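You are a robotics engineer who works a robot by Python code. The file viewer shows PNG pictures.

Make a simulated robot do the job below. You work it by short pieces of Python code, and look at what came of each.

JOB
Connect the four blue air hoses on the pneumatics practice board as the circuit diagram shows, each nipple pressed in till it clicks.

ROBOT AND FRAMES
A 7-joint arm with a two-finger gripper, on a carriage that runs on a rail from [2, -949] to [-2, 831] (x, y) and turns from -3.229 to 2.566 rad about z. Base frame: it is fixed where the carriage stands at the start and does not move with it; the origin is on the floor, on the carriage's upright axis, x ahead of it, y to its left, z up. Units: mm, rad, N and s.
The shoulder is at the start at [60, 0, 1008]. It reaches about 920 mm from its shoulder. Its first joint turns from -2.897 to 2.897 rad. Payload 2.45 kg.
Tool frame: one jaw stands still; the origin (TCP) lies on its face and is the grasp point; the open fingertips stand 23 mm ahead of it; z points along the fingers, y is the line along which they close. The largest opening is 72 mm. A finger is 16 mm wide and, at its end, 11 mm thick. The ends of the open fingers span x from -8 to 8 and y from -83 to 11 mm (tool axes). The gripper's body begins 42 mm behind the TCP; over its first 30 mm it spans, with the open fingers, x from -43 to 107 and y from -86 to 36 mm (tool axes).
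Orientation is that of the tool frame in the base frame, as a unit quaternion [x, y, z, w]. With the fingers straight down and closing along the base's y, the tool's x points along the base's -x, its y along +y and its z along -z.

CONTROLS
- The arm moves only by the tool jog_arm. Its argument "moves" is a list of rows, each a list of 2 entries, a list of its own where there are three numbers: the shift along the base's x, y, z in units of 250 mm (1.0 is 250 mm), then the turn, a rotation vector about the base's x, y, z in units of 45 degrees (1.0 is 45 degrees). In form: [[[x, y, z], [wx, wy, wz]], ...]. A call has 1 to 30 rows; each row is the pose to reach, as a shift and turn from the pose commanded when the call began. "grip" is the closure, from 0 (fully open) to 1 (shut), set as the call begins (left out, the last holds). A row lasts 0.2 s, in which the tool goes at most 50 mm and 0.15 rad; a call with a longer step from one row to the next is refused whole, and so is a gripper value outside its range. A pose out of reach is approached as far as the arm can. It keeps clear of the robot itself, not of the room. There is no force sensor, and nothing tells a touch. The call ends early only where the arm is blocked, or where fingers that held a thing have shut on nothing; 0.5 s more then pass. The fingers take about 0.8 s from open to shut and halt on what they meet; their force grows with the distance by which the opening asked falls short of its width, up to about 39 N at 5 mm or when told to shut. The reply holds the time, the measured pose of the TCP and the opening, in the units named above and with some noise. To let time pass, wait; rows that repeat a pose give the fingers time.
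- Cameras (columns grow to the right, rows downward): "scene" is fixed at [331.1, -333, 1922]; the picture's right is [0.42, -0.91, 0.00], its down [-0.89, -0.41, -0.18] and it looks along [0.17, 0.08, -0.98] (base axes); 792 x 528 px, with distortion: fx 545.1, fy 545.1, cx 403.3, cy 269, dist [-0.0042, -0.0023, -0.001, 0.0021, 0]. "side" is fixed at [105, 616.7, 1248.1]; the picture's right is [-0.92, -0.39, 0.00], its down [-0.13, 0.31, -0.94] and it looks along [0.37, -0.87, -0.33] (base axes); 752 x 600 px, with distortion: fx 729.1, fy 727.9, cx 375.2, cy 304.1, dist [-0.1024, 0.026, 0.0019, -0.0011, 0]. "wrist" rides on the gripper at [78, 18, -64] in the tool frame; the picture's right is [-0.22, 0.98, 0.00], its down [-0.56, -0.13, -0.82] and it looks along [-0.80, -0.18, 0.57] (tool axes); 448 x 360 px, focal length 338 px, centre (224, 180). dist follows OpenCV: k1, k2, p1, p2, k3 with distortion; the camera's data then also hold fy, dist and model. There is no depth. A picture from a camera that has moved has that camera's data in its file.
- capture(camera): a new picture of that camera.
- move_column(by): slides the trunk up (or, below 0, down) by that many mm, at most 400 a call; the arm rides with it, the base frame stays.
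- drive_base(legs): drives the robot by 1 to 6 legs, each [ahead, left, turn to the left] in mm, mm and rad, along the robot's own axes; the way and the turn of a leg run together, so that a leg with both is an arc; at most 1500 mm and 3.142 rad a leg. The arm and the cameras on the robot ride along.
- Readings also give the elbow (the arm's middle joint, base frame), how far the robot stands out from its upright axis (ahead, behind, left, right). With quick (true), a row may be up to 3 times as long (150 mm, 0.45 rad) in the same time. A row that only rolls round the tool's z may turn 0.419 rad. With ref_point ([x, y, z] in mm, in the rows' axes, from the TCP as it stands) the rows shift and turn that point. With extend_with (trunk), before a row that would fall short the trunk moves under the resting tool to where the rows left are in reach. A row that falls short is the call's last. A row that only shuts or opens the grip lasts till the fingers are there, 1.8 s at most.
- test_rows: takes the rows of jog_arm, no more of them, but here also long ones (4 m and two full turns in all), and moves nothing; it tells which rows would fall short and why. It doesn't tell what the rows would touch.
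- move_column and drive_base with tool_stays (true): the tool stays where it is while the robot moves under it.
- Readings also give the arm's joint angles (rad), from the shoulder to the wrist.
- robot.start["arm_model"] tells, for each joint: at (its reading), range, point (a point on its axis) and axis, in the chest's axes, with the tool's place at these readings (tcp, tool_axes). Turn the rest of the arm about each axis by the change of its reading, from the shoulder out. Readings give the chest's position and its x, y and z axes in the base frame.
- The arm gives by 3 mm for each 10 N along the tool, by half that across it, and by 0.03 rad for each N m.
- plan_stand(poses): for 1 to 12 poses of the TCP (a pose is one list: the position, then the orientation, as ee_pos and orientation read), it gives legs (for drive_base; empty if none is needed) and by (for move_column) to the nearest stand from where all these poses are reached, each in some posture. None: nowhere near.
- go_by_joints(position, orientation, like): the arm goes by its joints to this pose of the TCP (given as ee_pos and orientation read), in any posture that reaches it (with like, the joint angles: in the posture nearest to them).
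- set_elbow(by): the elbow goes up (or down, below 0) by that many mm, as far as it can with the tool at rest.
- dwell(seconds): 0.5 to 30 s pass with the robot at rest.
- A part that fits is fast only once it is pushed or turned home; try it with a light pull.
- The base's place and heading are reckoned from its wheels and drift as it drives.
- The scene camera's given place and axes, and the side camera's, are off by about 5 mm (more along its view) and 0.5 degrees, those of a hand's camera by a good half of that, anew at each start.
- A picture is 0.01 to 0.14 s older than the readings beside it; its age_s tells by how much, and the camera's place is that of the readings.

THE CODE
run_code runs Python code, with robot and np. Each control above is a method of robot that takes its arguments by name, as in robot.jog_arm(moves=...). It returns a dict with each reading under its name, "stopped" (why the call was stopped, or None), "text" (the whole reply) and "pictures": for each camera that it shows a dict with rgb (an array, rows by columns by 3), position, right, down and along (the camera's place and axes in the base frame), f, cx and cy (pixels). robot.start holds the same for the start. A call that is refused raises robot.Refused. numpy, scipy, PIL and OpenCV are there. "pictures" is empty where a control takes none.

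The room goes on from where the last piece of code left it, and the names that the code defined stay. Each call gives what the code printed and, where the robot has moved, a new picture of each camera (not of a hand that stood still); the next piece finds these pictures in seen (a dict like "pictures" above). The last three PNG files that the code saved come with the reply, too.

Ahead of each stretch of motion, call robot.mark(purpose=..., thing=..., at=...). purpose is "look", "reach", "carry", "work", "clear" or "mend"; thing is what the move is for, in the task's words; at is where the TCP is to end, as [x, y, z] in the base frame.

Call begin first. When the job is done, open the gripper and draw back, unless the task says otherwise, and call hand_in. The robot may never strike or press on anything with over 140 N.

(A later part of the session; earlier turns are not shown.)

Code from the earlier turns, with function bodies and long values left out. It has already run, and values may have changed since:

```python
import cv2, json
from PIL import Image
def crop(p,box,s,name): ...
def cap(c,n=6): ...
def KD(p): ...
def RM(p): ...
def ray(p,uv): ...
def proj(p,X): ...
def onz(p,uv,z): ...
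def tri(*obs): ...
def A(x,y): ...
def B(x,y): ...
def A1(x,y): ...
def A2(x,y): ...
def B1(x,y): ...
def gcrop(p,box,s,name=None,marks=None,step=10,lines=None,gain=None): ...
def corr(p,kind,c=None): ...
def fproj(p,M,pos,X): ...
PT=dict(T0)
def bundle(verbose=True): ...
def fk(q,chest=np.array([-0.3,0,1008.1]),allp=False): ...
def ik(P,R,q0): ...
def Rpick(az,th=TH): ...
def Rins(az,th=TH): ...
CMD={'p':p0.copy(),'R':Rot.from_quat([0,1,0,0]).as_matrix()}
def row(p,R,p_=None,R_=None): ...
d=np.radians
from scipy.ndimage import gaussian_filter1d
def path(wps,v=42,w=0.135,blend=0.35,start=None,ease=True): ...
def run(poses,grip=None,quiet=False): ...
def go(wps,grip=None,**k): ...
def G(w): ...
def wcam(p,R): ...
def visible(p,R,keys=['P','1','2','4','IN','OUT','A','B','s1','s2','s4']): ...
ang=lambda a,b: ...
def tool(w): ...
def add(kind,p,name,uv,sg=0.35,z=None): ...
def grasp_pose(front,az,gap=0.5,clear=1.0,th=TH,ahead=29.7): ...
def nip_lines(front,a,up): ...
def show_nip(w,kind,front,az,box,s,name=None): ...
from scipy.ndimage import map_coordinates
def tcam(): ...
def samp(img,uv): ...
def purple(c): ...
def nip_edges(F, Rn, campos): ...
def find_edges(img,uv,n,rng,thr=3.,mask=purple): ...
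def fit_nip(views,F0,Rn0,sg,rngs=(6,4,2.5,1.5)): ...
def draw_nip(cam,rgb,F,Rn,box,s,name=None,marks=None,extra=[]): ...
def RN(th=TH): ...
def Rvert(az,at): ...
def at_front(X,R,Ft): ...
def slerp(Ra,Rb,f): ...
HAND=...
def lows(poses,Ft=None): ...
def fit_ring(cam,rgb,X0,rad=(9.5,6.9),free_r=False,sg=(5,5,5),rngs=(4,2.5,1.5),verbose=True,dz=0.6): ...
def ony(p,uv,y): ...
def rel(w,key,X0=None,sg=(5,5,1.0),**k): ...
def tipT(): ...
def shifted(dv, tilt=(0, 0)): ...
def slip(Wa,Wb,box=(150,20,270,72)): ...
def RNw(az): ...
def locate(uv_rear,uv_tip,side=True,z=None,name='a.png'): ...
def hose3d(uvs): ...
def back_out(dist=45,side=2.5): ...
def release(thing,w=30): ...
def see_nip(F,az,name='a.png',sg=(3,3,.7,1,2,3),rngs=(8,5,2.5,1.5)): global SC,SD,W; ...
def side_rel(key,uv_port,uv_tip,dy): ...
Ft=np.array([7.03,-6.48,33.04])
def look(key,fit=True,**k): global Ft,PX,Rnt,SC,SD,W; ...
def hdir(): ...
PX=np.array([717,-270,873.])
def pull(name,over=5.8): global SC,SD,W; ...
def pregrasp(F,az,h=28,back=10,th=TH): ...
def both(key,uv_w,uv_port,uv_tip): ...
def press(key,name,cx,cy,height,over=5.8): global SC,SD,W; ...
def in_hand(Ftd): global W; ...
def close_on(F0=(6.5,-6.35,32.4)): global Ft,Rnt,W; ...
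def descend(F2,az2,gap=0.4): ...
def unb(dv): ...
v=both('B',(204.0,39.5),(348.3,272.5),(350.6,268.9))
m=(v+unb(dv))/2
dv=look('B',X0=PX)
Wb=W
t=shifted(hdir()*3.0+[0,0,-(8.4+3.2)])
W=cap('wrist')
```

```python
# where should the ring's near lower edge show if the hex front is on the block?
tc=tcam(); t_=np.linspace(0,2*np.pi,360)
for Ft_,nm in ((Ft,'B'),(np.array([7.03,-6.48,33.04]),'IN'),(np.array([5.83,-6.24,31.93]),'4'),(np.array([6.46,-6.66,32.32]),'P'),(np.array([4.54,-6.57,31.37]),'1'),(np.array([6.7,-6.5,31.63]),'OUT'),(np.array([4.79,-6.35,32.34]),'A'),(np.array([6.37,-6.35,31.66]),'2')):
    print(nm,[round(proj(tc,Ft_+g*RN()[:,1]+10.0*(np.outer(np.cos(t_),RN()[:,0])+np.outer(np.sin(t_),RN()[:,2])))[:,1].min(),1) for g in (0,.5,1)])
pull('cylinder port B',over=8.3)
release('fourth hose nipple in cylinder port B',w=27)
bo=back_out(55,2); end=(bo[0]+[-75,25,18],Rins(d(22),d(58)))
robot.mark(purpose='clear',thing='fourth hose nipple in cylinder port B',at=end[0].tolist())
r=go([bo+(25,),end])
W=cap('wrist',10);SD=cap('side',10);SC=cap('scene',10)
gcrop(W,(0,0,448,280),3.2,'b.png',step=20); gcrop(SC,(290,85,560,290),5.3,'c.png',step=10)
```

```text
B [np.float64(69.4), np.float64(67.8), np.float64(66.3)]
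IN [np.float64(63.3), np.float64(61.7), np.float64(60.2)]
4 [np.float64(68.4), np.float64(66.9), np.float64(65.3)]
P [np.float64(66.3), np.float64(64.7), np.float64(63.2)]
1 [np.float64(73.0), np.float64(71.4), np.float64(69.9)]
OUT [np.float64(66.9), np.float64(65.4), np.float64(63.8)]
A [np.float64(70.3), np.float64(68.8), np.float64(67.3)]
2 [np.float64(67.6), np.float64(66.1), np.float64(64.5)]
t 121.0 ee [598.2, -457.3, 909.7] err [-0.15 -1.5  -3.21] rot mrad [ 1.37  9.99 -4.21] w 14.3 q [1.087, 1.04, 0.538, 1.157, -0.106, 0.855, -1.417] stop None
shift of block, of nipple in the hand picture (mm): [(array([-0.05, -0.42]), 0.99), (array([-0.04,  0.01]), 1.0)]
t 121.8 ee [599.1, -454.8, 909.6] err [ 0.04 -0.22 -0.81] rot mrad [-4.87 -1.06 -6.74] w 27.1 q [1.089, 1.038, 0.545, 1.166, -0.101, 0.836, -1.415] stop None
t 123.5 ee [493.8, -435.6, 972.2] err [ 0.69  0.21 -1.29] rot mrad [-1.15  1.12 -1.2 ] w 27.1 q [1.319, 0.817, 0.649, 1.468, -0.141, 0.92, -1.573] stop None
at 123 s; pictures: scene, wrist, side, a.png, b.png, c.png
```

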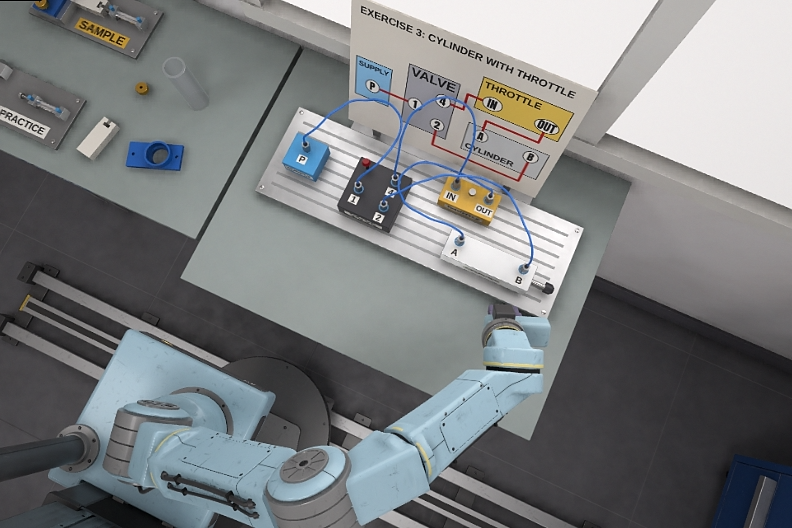

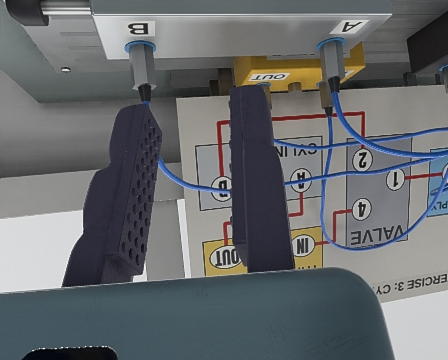

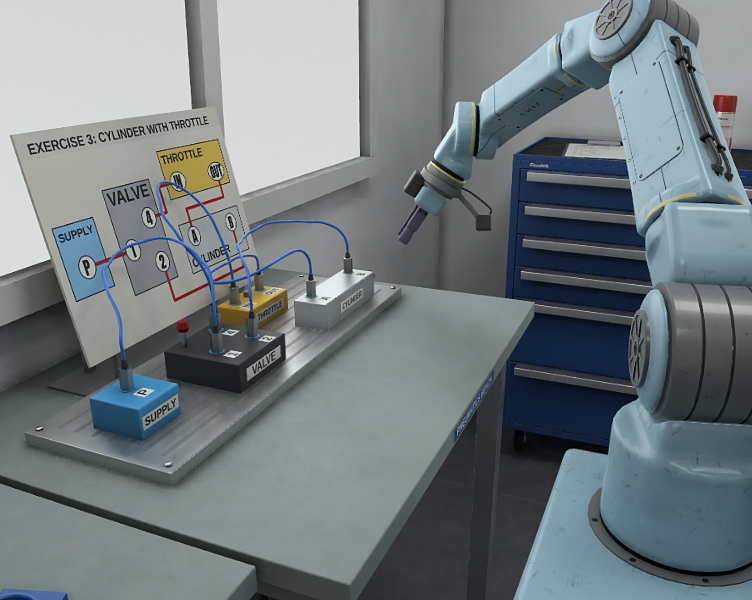

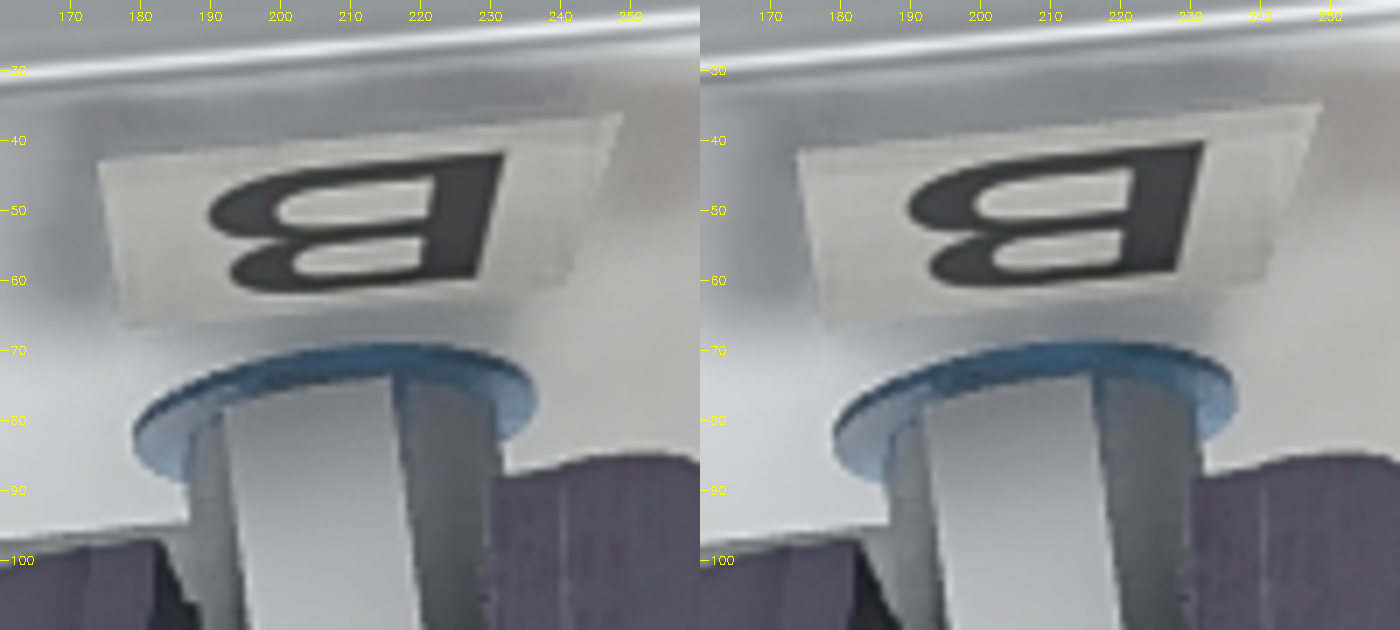

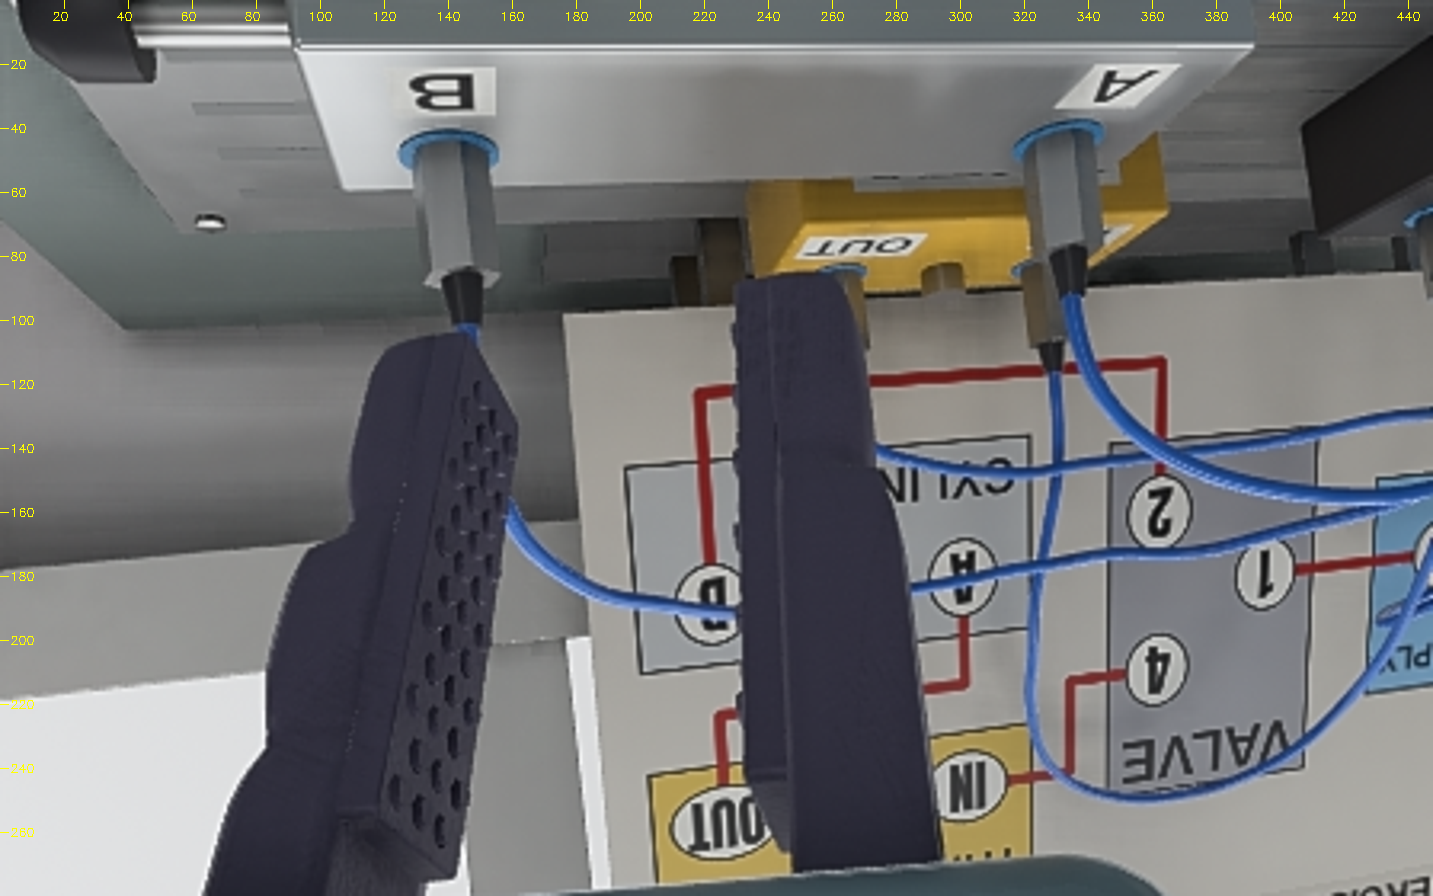

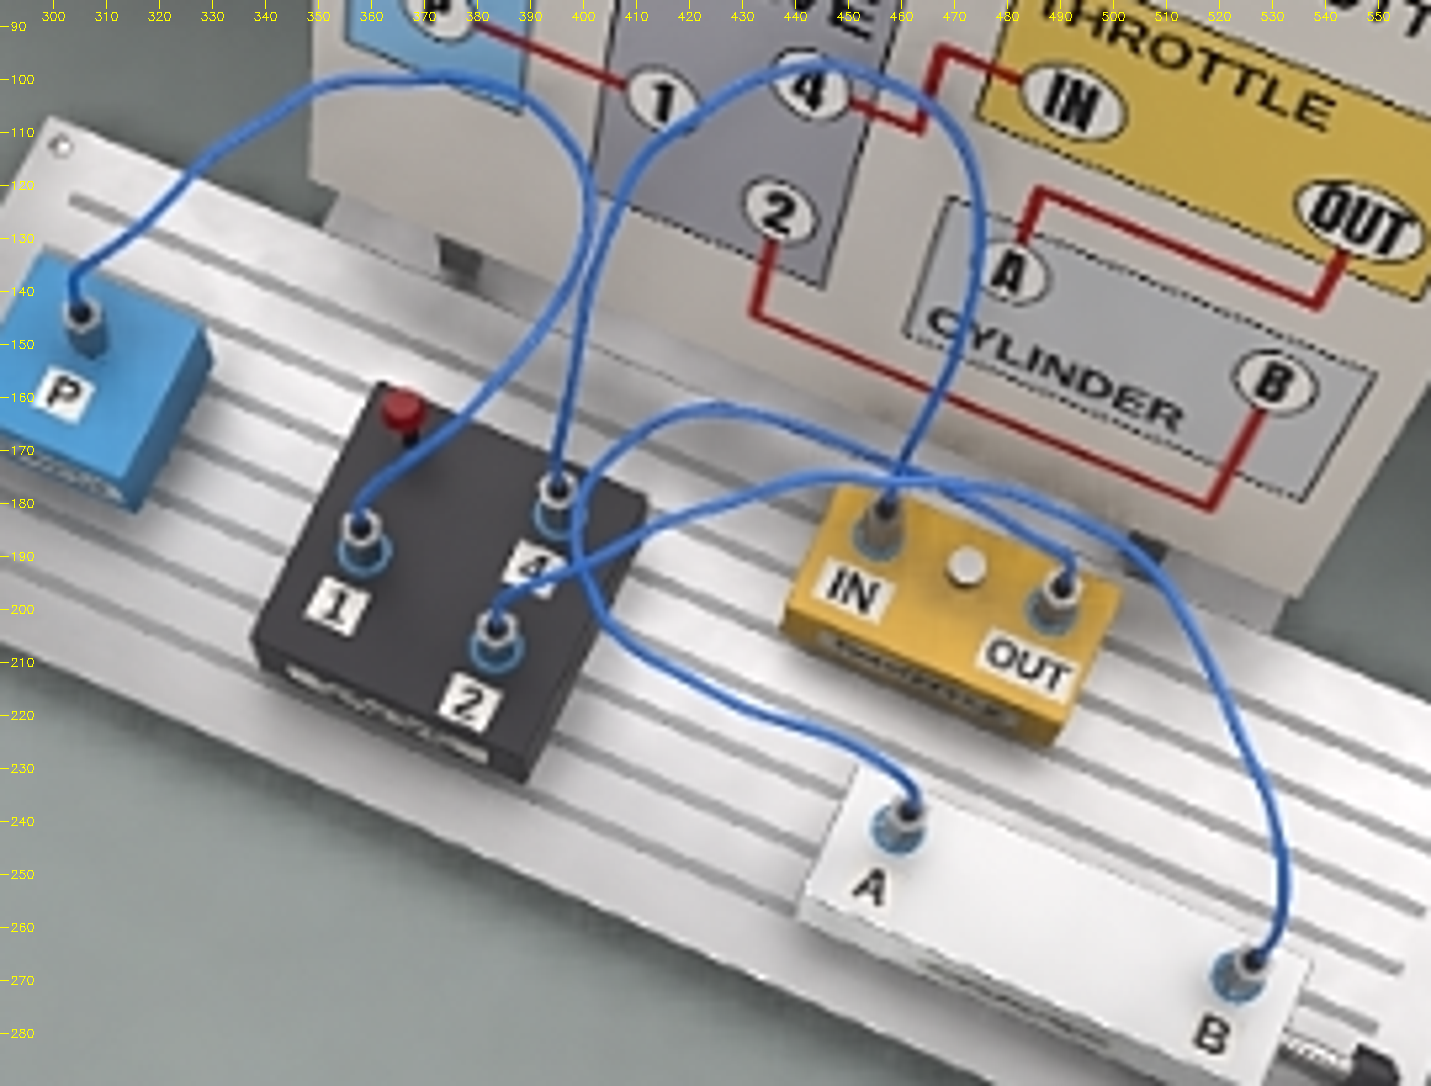

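```python
from scipy.interpolate import splprep,splev
PL={'H1':[(885,503),(905,460),(935,400),(965,330),(980,250),(972,170),(935,105),(880,72),(820,63),(760,75),(700,110),(640,160),(600,240),(575,340),(560,430),(555,482)],
'H4':[(1065,582),(1068,558),(1030,530),(960,490),(900,462),(830,435),(770,413),(710,407),(650,425),(600,465),(578,520),(585,580),(610,630),(670,675),(750,715),(840,745),(900,775),(912,803)],
'H3':[(497,622),(507,598),(560,572),(620,543),(700,510),(780,483),(850,475),(930,483),(1010,492),(1100,532),(1165,585),(1215,680),(1260,770),(1285,860),(1280,930),(1258,958)],
'H2':[(360,520),(372,490),(430,440),(500,375),(560,300),(590,220),(575,150),(520,95),(440,75),(350,80),(280,105),(210,160),(140,225),(80,275),(78,305)]}
ENDS={'H1':('IN','4'),'H4':('OUT','A'),'H3':('2','B'),'H2':('1','P')}
def bluemap(p):
    im=p['rgb'].astype(float); m=(im[...,2]>1.35*im[...,1])&(im[...,2]>1.9*im[...,0])&(im[...,2]>45)
    return cv2.distanceTransform((~m).astype(np.uint8),cv2.DIST_L2,5)-0.5*cv2.distanceTransform(m.astype(np.uint8),cv2.DIST_L2,5).clip(0,2)
cs_,cc_,cw_=corr(SD,'side'),corr(SC,'scene'),corr(W,'wrist'); Bs,Bw=bluemap(SD),bluemap(W); occ=purple(W['rgb'].astype(float)); occ[268:]=True
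HOSE={}
for k,pl in PL.items():
    uv=np.array(pl)/5.3+[290,85]; tck,_=splprep(uv.T,s=0); uv=np.array(splev(np.linspace(0,1,70),tck)).T
    zs=np.arange(880,1110,1.5); X=np.array([[o+dd*(z-o[2])/dd[2] for z in zs] for o,dd in [ray(cc_,u) for u in uv]]); Xf=X.reshape(-1,3)
    u=proj(cs_,Xf); c1=np.minimum(map_coordinates(Bs,[u[:,1]-.5,u[:,0]-.5],order=1,mode='nearest'),6)
    u=proj(cw_,Xf); c2=np.minimum(map_coordinates(Bw,[u[:,1]-.5,u[:,0]-.5],order=1,mode='nearest'),6)
    bad=(u[:,0]<0)|(u[:,0]>447)|(u[:,1]<0)|(u[:,1]>359)|(map_coordinates(occ.astype(float),[u[:,1],u[:,0]],order=0,mode='nearest')>0); c2[bad]=1
    C=(c1+c2).reshape(len(uv),-1); D=C[0]+np.abs(zs-PT[ENDS[k][0]][2]-37)*3; bk=[]
    T=((zs[:,None]-zs[None,:])/5)**2
    for i in range(1,len(uv)):
        M=D[None,:]+T*(0.25 if i<6 or i>64 else 1); bk.append(M.argmin(1)); D=M.min(1)+C[i]
    j=(D+np.abs(zs-PT[ENDS[k][1]][2]-37)*3).argmin(); js=[j]
    for b_ in bk[::-1]: j=b_[j]; js.append(j)
    Hk=X[np.arange(len(uv)),js[::-1]]; Hk[1:-1]=gaussian_filter1d(Hk,1,axis=0,mode='nearest')[1:-1]; HOSE[k]=Hk
    print(k,'len',np.linalg.norm(np.diff(Hk,axis=0),axis=1).sum().round(),Hk[::4].round().astype(int).tolist())
gcrop(SD,(90,170,390,400),4.6,'a.png',lines=[proj(cs_,h) for h in HOSE.values()],step=20)
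gcrop(W,(100,0,448,280),4,'b.png',lines=[proj(cw_,h) for h in HOSE.values()],step=20)
gcrop(SD,(385,90,505,255),7,'c.png',step=10)
```

```text
H1 len 439.0 [[717, -271, 910], [727, -273, 947], [739, -276, 974], [752, -276, 998], [765, -273, 1019], [778, -265, 1037], [788, -252, 1051], [794, -235, 1060], [792, -214, 1065], [785, -195, 1064], [773, -179, 1058], [759, -166, 1048], [746, -156, 1033], [730, -152, 1019], [715, -151, 1000], [699, -153, 984], [683, -156, 966], [674, -157, 927]]
H4 len 433.0 [[717, -343, 910], [720, -328, 933], [721, -305, 938], [722, -283, 940], [722, -260, 939], [722, -237, 938], [719, -215, 938], [709, -194, 938], [692, -179, 938], [669, -173, 941], [645, -179, 947], [624, -195, 956], [610, -215, 965], [606, -238, 968], [605, -259, 968], [607, -280, 965], [612, -302, 957], [614, -322, 934]]
H3 len 434.0 [[614, -160, 914], [626, -174, 949], [640, -191, 961], [656, -207, 966], [672, -223, 970], [687, -241, 973], [699, -261, 972], [706, -283, 972], [713, -305, 973], [716, -327, 974], [712, -350, 977], [705, -372, 979], [692, -391, 978], [677, -408, 976], [662, -426, 973], [647, -442, 967], [631, -455, 956], [616, -461, 929]]
H2 len 435.0 [[629, -97, 914], [639, -109, 954], [655, -122, 968], [672, -132, 980], [690, -140, 990], [709, -145, 998], [729, -144, 1004], [748, -134, 1006], [763, -114, 1003], [769, -91, 997], [767, -67, 989], [758, -47, 987], [745, -29, 986], [728, -15, 981], [712, -3, 971], [694, 8, 961], [676, 22, 951], [665, 36, 922]]
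at 123 s; pictures: a.png, b.png, c.png
```

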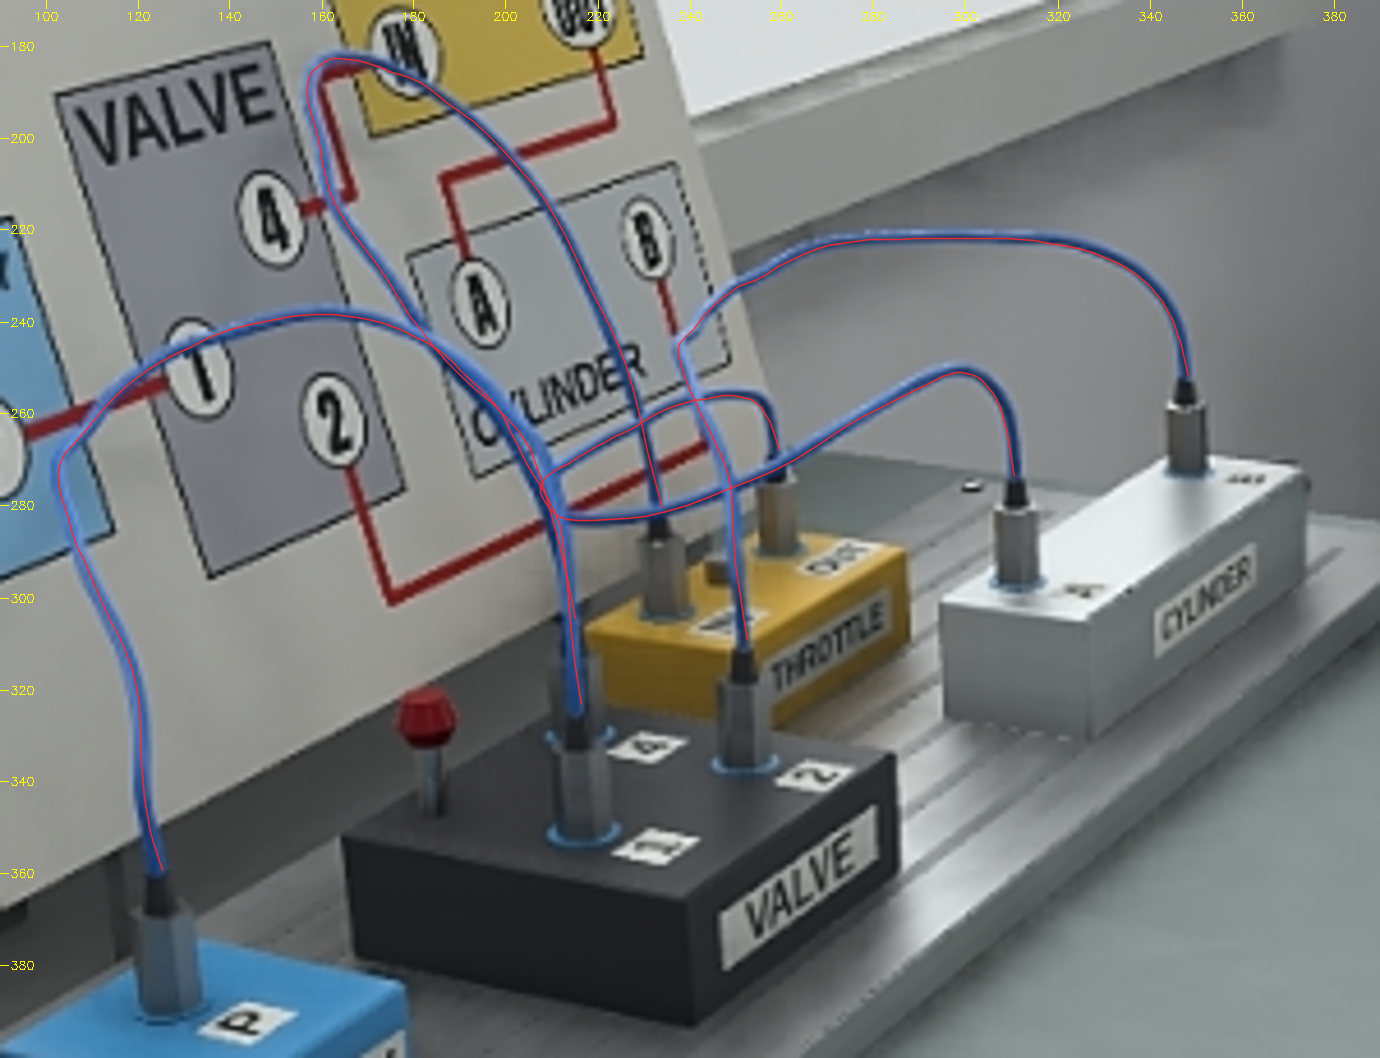

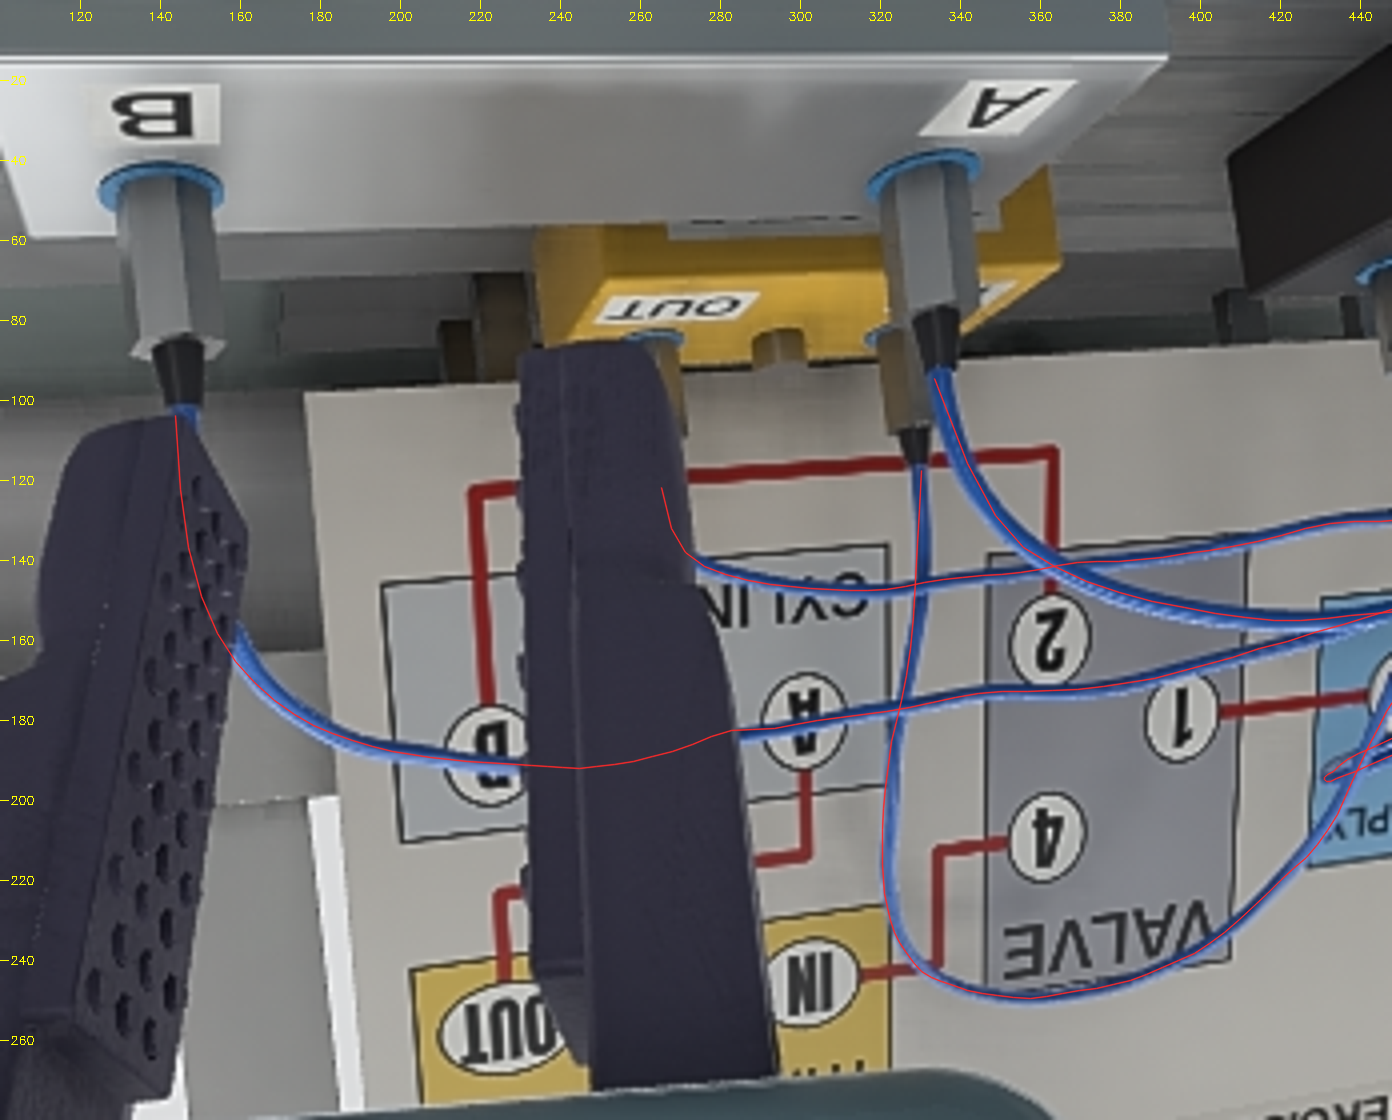

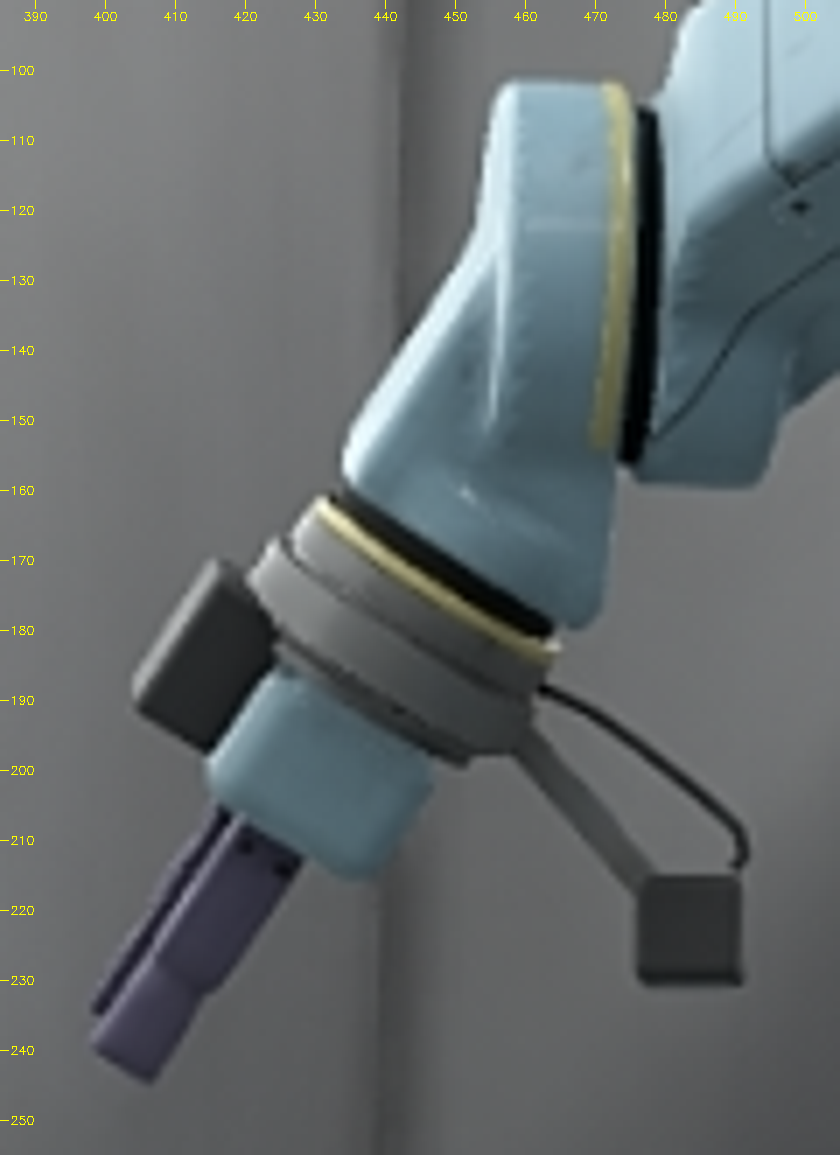

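```python
import inspect
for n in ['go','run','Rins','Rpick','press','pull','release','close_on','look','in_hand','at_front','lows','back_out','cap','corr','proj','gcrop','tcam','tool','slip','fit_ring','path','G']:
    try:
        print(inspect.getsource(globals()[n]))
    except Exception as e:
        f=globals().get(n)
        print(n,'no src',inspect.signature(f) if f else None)
print(CMD)
print(type(HAND), np.shape(HAND))
```

```text
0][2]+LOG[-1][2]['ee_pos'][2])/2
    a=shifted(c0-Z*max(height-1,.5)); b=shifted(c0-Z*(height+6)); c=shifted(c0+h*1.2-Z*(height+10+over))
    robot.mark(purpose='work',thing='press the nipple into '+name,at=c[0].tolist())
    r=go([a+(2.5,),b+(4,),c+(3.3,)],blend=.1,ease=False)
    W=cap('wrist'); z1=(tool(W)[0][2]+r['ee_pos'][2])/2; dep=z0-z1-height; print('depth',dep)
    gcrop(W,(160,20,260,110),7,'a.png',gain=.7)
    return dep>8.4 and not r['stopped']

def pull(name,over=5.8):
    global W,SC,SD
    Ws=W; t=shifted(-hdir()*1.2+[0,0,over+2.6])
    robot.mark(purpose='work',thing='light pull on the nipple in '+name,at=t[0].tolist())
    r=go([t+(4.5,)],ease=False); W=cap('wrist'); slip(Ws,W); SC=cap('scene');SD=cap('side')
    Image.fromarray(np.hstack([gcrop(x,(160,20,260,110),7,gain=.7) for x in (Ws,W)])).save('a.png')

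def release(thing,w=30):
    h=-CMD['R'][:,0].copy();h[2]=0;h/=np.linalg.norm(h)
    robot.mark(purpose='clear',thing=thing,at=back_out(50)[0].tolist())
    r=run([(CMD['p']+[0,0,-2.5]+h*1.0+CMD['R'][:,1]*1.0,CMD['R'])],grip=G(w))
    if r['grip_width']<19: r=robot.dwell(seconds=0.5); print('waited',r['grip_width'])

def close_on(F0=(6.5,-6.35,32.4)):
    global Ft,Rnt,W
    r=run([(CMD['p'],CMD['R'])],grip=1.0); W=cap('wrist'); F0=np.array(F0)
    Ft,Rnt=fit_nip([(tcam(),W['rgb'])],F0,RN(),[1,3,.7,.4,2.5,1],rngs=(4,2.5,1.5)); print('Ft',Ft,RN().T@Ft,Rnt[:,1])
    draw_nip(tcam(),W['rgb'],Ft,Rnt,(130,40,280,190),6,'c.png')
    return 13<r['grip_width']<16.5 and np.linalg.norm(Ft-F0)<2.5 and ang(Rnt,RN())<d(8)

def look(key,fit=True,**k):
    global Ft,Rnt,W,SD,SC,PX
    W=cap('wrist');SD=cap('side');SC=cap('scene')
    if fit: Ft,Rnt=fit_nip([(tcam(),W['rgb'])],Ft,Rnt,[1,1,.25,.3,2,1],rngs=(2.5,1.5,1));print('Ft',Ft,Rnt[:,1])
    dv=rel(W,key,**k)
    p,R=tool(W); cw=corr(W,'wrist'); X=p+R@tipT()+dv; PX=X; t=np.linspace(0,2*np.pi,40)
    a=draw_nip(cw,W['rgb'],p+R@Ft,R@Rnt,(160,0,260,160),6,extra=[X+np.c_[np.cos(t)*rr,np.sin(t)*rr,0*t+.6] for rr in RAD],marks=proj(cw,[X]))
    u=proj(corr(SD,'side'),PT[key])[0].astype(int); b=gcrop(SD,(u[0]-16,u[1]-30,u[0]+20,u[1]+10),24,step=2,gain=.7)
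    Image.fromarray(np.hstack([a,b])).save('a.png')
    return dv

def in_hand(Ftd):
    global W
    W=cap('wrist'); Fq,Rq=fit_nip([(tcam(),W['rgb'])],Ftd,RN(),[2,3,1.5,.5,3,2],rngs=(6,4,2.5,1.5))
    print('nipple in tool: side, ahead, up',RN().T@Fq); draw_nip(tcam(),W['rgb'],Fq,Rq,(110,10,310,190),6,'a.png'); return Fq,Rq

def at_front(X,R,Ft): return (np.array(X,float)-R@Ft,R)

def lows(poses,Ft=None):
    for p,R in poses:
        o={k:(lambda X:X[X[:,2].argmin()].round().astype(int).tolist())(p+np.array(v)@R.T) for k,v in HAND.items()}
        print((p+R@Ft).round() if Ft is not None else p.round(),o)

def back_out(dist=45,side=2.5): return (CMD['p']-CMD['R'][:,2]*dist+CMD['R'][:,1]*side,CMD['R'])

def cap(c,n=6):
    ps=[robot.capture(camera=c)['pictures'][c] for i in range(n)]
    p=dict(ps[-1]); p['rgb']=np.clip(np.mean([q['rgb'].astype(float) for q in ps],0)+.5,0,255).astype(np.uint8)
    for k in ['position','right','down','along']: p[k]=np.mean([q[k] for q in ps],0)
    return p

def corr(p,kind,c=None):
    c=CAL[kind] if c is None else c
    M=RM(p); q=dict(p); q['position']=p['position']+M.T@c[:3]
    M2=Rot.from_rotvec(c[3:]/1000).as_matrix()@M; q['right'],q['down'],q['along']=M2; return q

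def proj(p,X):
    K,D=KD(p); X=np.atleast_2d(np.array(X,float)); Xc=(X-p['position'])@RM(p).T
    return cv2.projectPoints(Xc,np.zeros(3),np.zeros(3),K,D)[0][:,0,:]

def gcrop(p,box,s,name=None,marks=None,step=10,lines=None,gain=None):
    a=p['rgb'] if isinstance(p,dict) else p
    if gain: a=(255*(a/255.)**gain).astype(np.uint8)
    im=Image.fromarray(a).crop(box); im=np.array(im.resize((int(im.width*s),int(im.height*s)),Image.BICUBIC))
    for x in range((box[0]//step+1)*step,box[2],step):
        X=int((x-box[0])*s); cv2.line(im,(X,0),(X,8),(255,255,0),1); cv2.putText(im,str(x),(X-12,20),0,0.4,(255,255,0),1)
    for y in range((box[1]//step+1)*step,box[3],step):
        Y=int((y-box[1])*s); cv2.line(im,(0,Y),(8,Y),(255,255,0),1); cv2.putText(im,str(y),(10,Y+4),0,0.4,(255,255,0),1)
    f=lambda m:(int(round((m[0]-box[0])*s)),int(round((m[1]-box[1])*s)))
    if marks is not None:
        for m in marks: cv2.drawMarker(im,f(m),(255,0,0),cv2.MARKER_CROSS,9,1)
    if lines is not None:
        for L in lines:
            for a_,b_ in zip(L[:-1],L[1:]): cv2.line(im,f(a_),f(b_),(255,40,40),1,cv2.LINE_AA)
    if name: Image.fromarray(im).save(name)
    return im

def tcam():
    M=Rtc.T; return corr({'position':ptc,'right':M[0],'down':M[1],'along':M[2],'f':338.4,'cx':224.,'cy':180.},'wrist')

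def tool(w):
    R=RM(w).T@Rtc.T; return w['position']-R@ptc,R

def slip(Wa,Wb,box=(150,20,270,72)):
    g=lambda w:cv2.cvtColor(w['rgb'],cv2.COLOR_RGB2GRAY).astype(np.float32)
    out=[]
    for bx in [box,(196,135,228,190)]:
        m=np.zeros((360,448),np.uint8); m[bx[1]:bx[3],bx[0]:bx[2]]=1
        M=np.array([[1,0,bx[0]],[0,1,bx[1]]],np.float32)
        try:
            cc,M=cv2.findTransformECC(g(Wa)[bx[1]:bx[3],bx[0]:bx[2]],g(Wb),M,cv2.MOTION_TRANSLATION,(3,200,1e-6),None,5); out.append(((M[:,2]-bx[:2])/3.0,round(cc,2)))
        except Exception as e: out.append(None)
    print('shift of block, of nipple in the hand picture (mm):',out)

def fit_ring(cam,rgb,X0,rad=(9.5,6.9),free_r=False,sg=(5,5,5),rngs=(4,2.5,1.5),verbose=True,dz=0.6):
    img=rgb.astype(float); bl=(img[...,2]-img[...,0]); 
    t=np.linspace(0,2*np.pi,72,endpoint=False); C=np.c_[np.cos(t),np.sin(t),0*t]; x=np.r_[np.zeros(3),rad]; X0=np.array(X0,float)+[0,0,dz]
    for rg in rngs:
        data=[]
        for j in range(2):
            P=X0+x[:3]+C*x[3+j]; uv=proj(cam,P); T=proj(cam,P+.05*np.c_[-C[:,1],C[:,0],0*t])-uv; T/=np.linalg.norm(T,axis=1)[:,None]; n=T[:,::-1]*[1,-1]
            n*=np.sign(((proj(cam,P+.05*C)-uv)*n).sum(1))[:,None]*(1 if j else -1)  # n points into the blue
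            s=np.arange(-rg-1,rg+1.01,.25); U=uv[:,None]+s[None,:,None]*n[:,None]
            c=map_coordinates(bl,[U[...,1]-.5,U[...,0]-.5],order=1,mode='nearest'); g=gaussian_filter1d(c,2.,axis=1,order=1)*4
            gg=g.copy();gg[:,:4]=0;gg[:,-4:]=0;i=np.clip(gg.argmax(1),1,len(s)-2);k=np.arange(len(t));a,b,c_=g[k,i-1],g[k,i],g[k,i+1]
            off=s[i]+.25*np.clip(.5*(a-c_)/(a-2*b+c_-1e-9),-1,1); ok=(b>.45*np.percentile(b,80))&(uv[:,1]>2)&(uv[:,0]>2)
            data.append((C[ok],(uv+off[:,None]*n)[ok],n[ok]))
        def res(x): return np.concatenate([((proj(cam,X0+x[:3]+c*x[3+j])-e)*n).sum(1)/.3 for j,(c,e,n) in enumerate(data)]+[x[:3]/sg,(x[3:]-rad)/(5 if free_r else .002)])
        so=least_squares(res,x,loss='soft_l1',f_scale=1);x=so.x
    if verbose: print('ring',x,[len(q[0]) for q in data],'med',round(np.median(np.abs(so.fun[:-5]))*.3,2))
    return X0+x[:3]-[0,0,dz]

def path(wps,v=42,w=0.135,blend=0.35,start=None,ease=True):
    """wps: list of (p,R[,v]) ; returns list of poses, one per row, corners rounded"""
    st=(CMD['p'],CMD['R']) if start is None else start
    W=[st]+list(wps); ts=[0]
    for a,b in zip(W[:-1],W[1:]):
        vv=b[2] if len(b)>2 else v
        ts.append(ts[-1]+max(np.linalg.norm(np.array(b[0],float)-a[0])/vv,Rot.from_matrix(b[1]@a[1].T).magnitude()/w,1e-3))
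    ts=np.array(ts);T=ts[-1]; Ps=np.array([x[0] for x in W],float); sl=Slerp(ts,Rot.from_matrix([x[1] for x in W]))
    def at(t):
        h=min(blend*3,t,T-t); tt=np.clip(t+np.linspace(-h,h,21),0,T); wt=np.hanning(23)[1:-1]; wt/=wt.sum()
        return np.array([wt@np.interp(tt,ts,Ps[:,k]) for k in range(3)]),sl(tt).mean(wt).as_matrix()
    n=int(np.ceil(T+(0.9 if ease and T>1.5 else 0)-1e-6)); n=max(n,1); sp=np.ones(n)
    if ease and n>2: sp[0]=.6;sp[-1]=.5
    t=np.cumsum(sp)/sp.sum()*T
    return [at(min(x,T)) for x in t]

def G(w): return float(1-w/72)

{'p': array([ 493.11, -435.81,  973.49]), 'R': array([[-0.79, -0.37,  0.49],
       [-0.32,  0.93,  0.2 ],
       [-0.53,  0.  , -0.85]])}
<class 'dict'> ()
at 123 s; pictures: none, as the robot has not moved
```

```python
for k,v in HAND.items(): print(k,np.min(v,0),np.max(v,0))
SC=cap('scene');SD=cap('side');W=cap('wrist')
u=proj(corr(SC,'scene'),PT['IN'])[0].astype(int); print(u)
gcrop(SC,(u[0]-130,u[1]-90,u[0]+110,u[1]+110),5,'a.png',gain=.8)
u=proj(corr(SD,'side'),PT['IN'])[0].astype(int); print(u)
gcrop(SD,(u[0]-130,u[1]-150,u[0]+190,u[1]+70),4,'b.png',gain=.8)
Image.fromarray(W['rgb']).resize((896,720)).save('c.png')
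```

```text
ftip [ -8 -30  23] [ 8 11 23]
body [-24 -86 -78] [ 24  36 -42]
box [-43 -20 -90] [-43  20 -48]
cam [ 67.22   0.35 -89.45] [109.57  39.53 -53.24]
[455 185]
[235 303]
at 123 s; pictures: a.png, b.png, c.png
```

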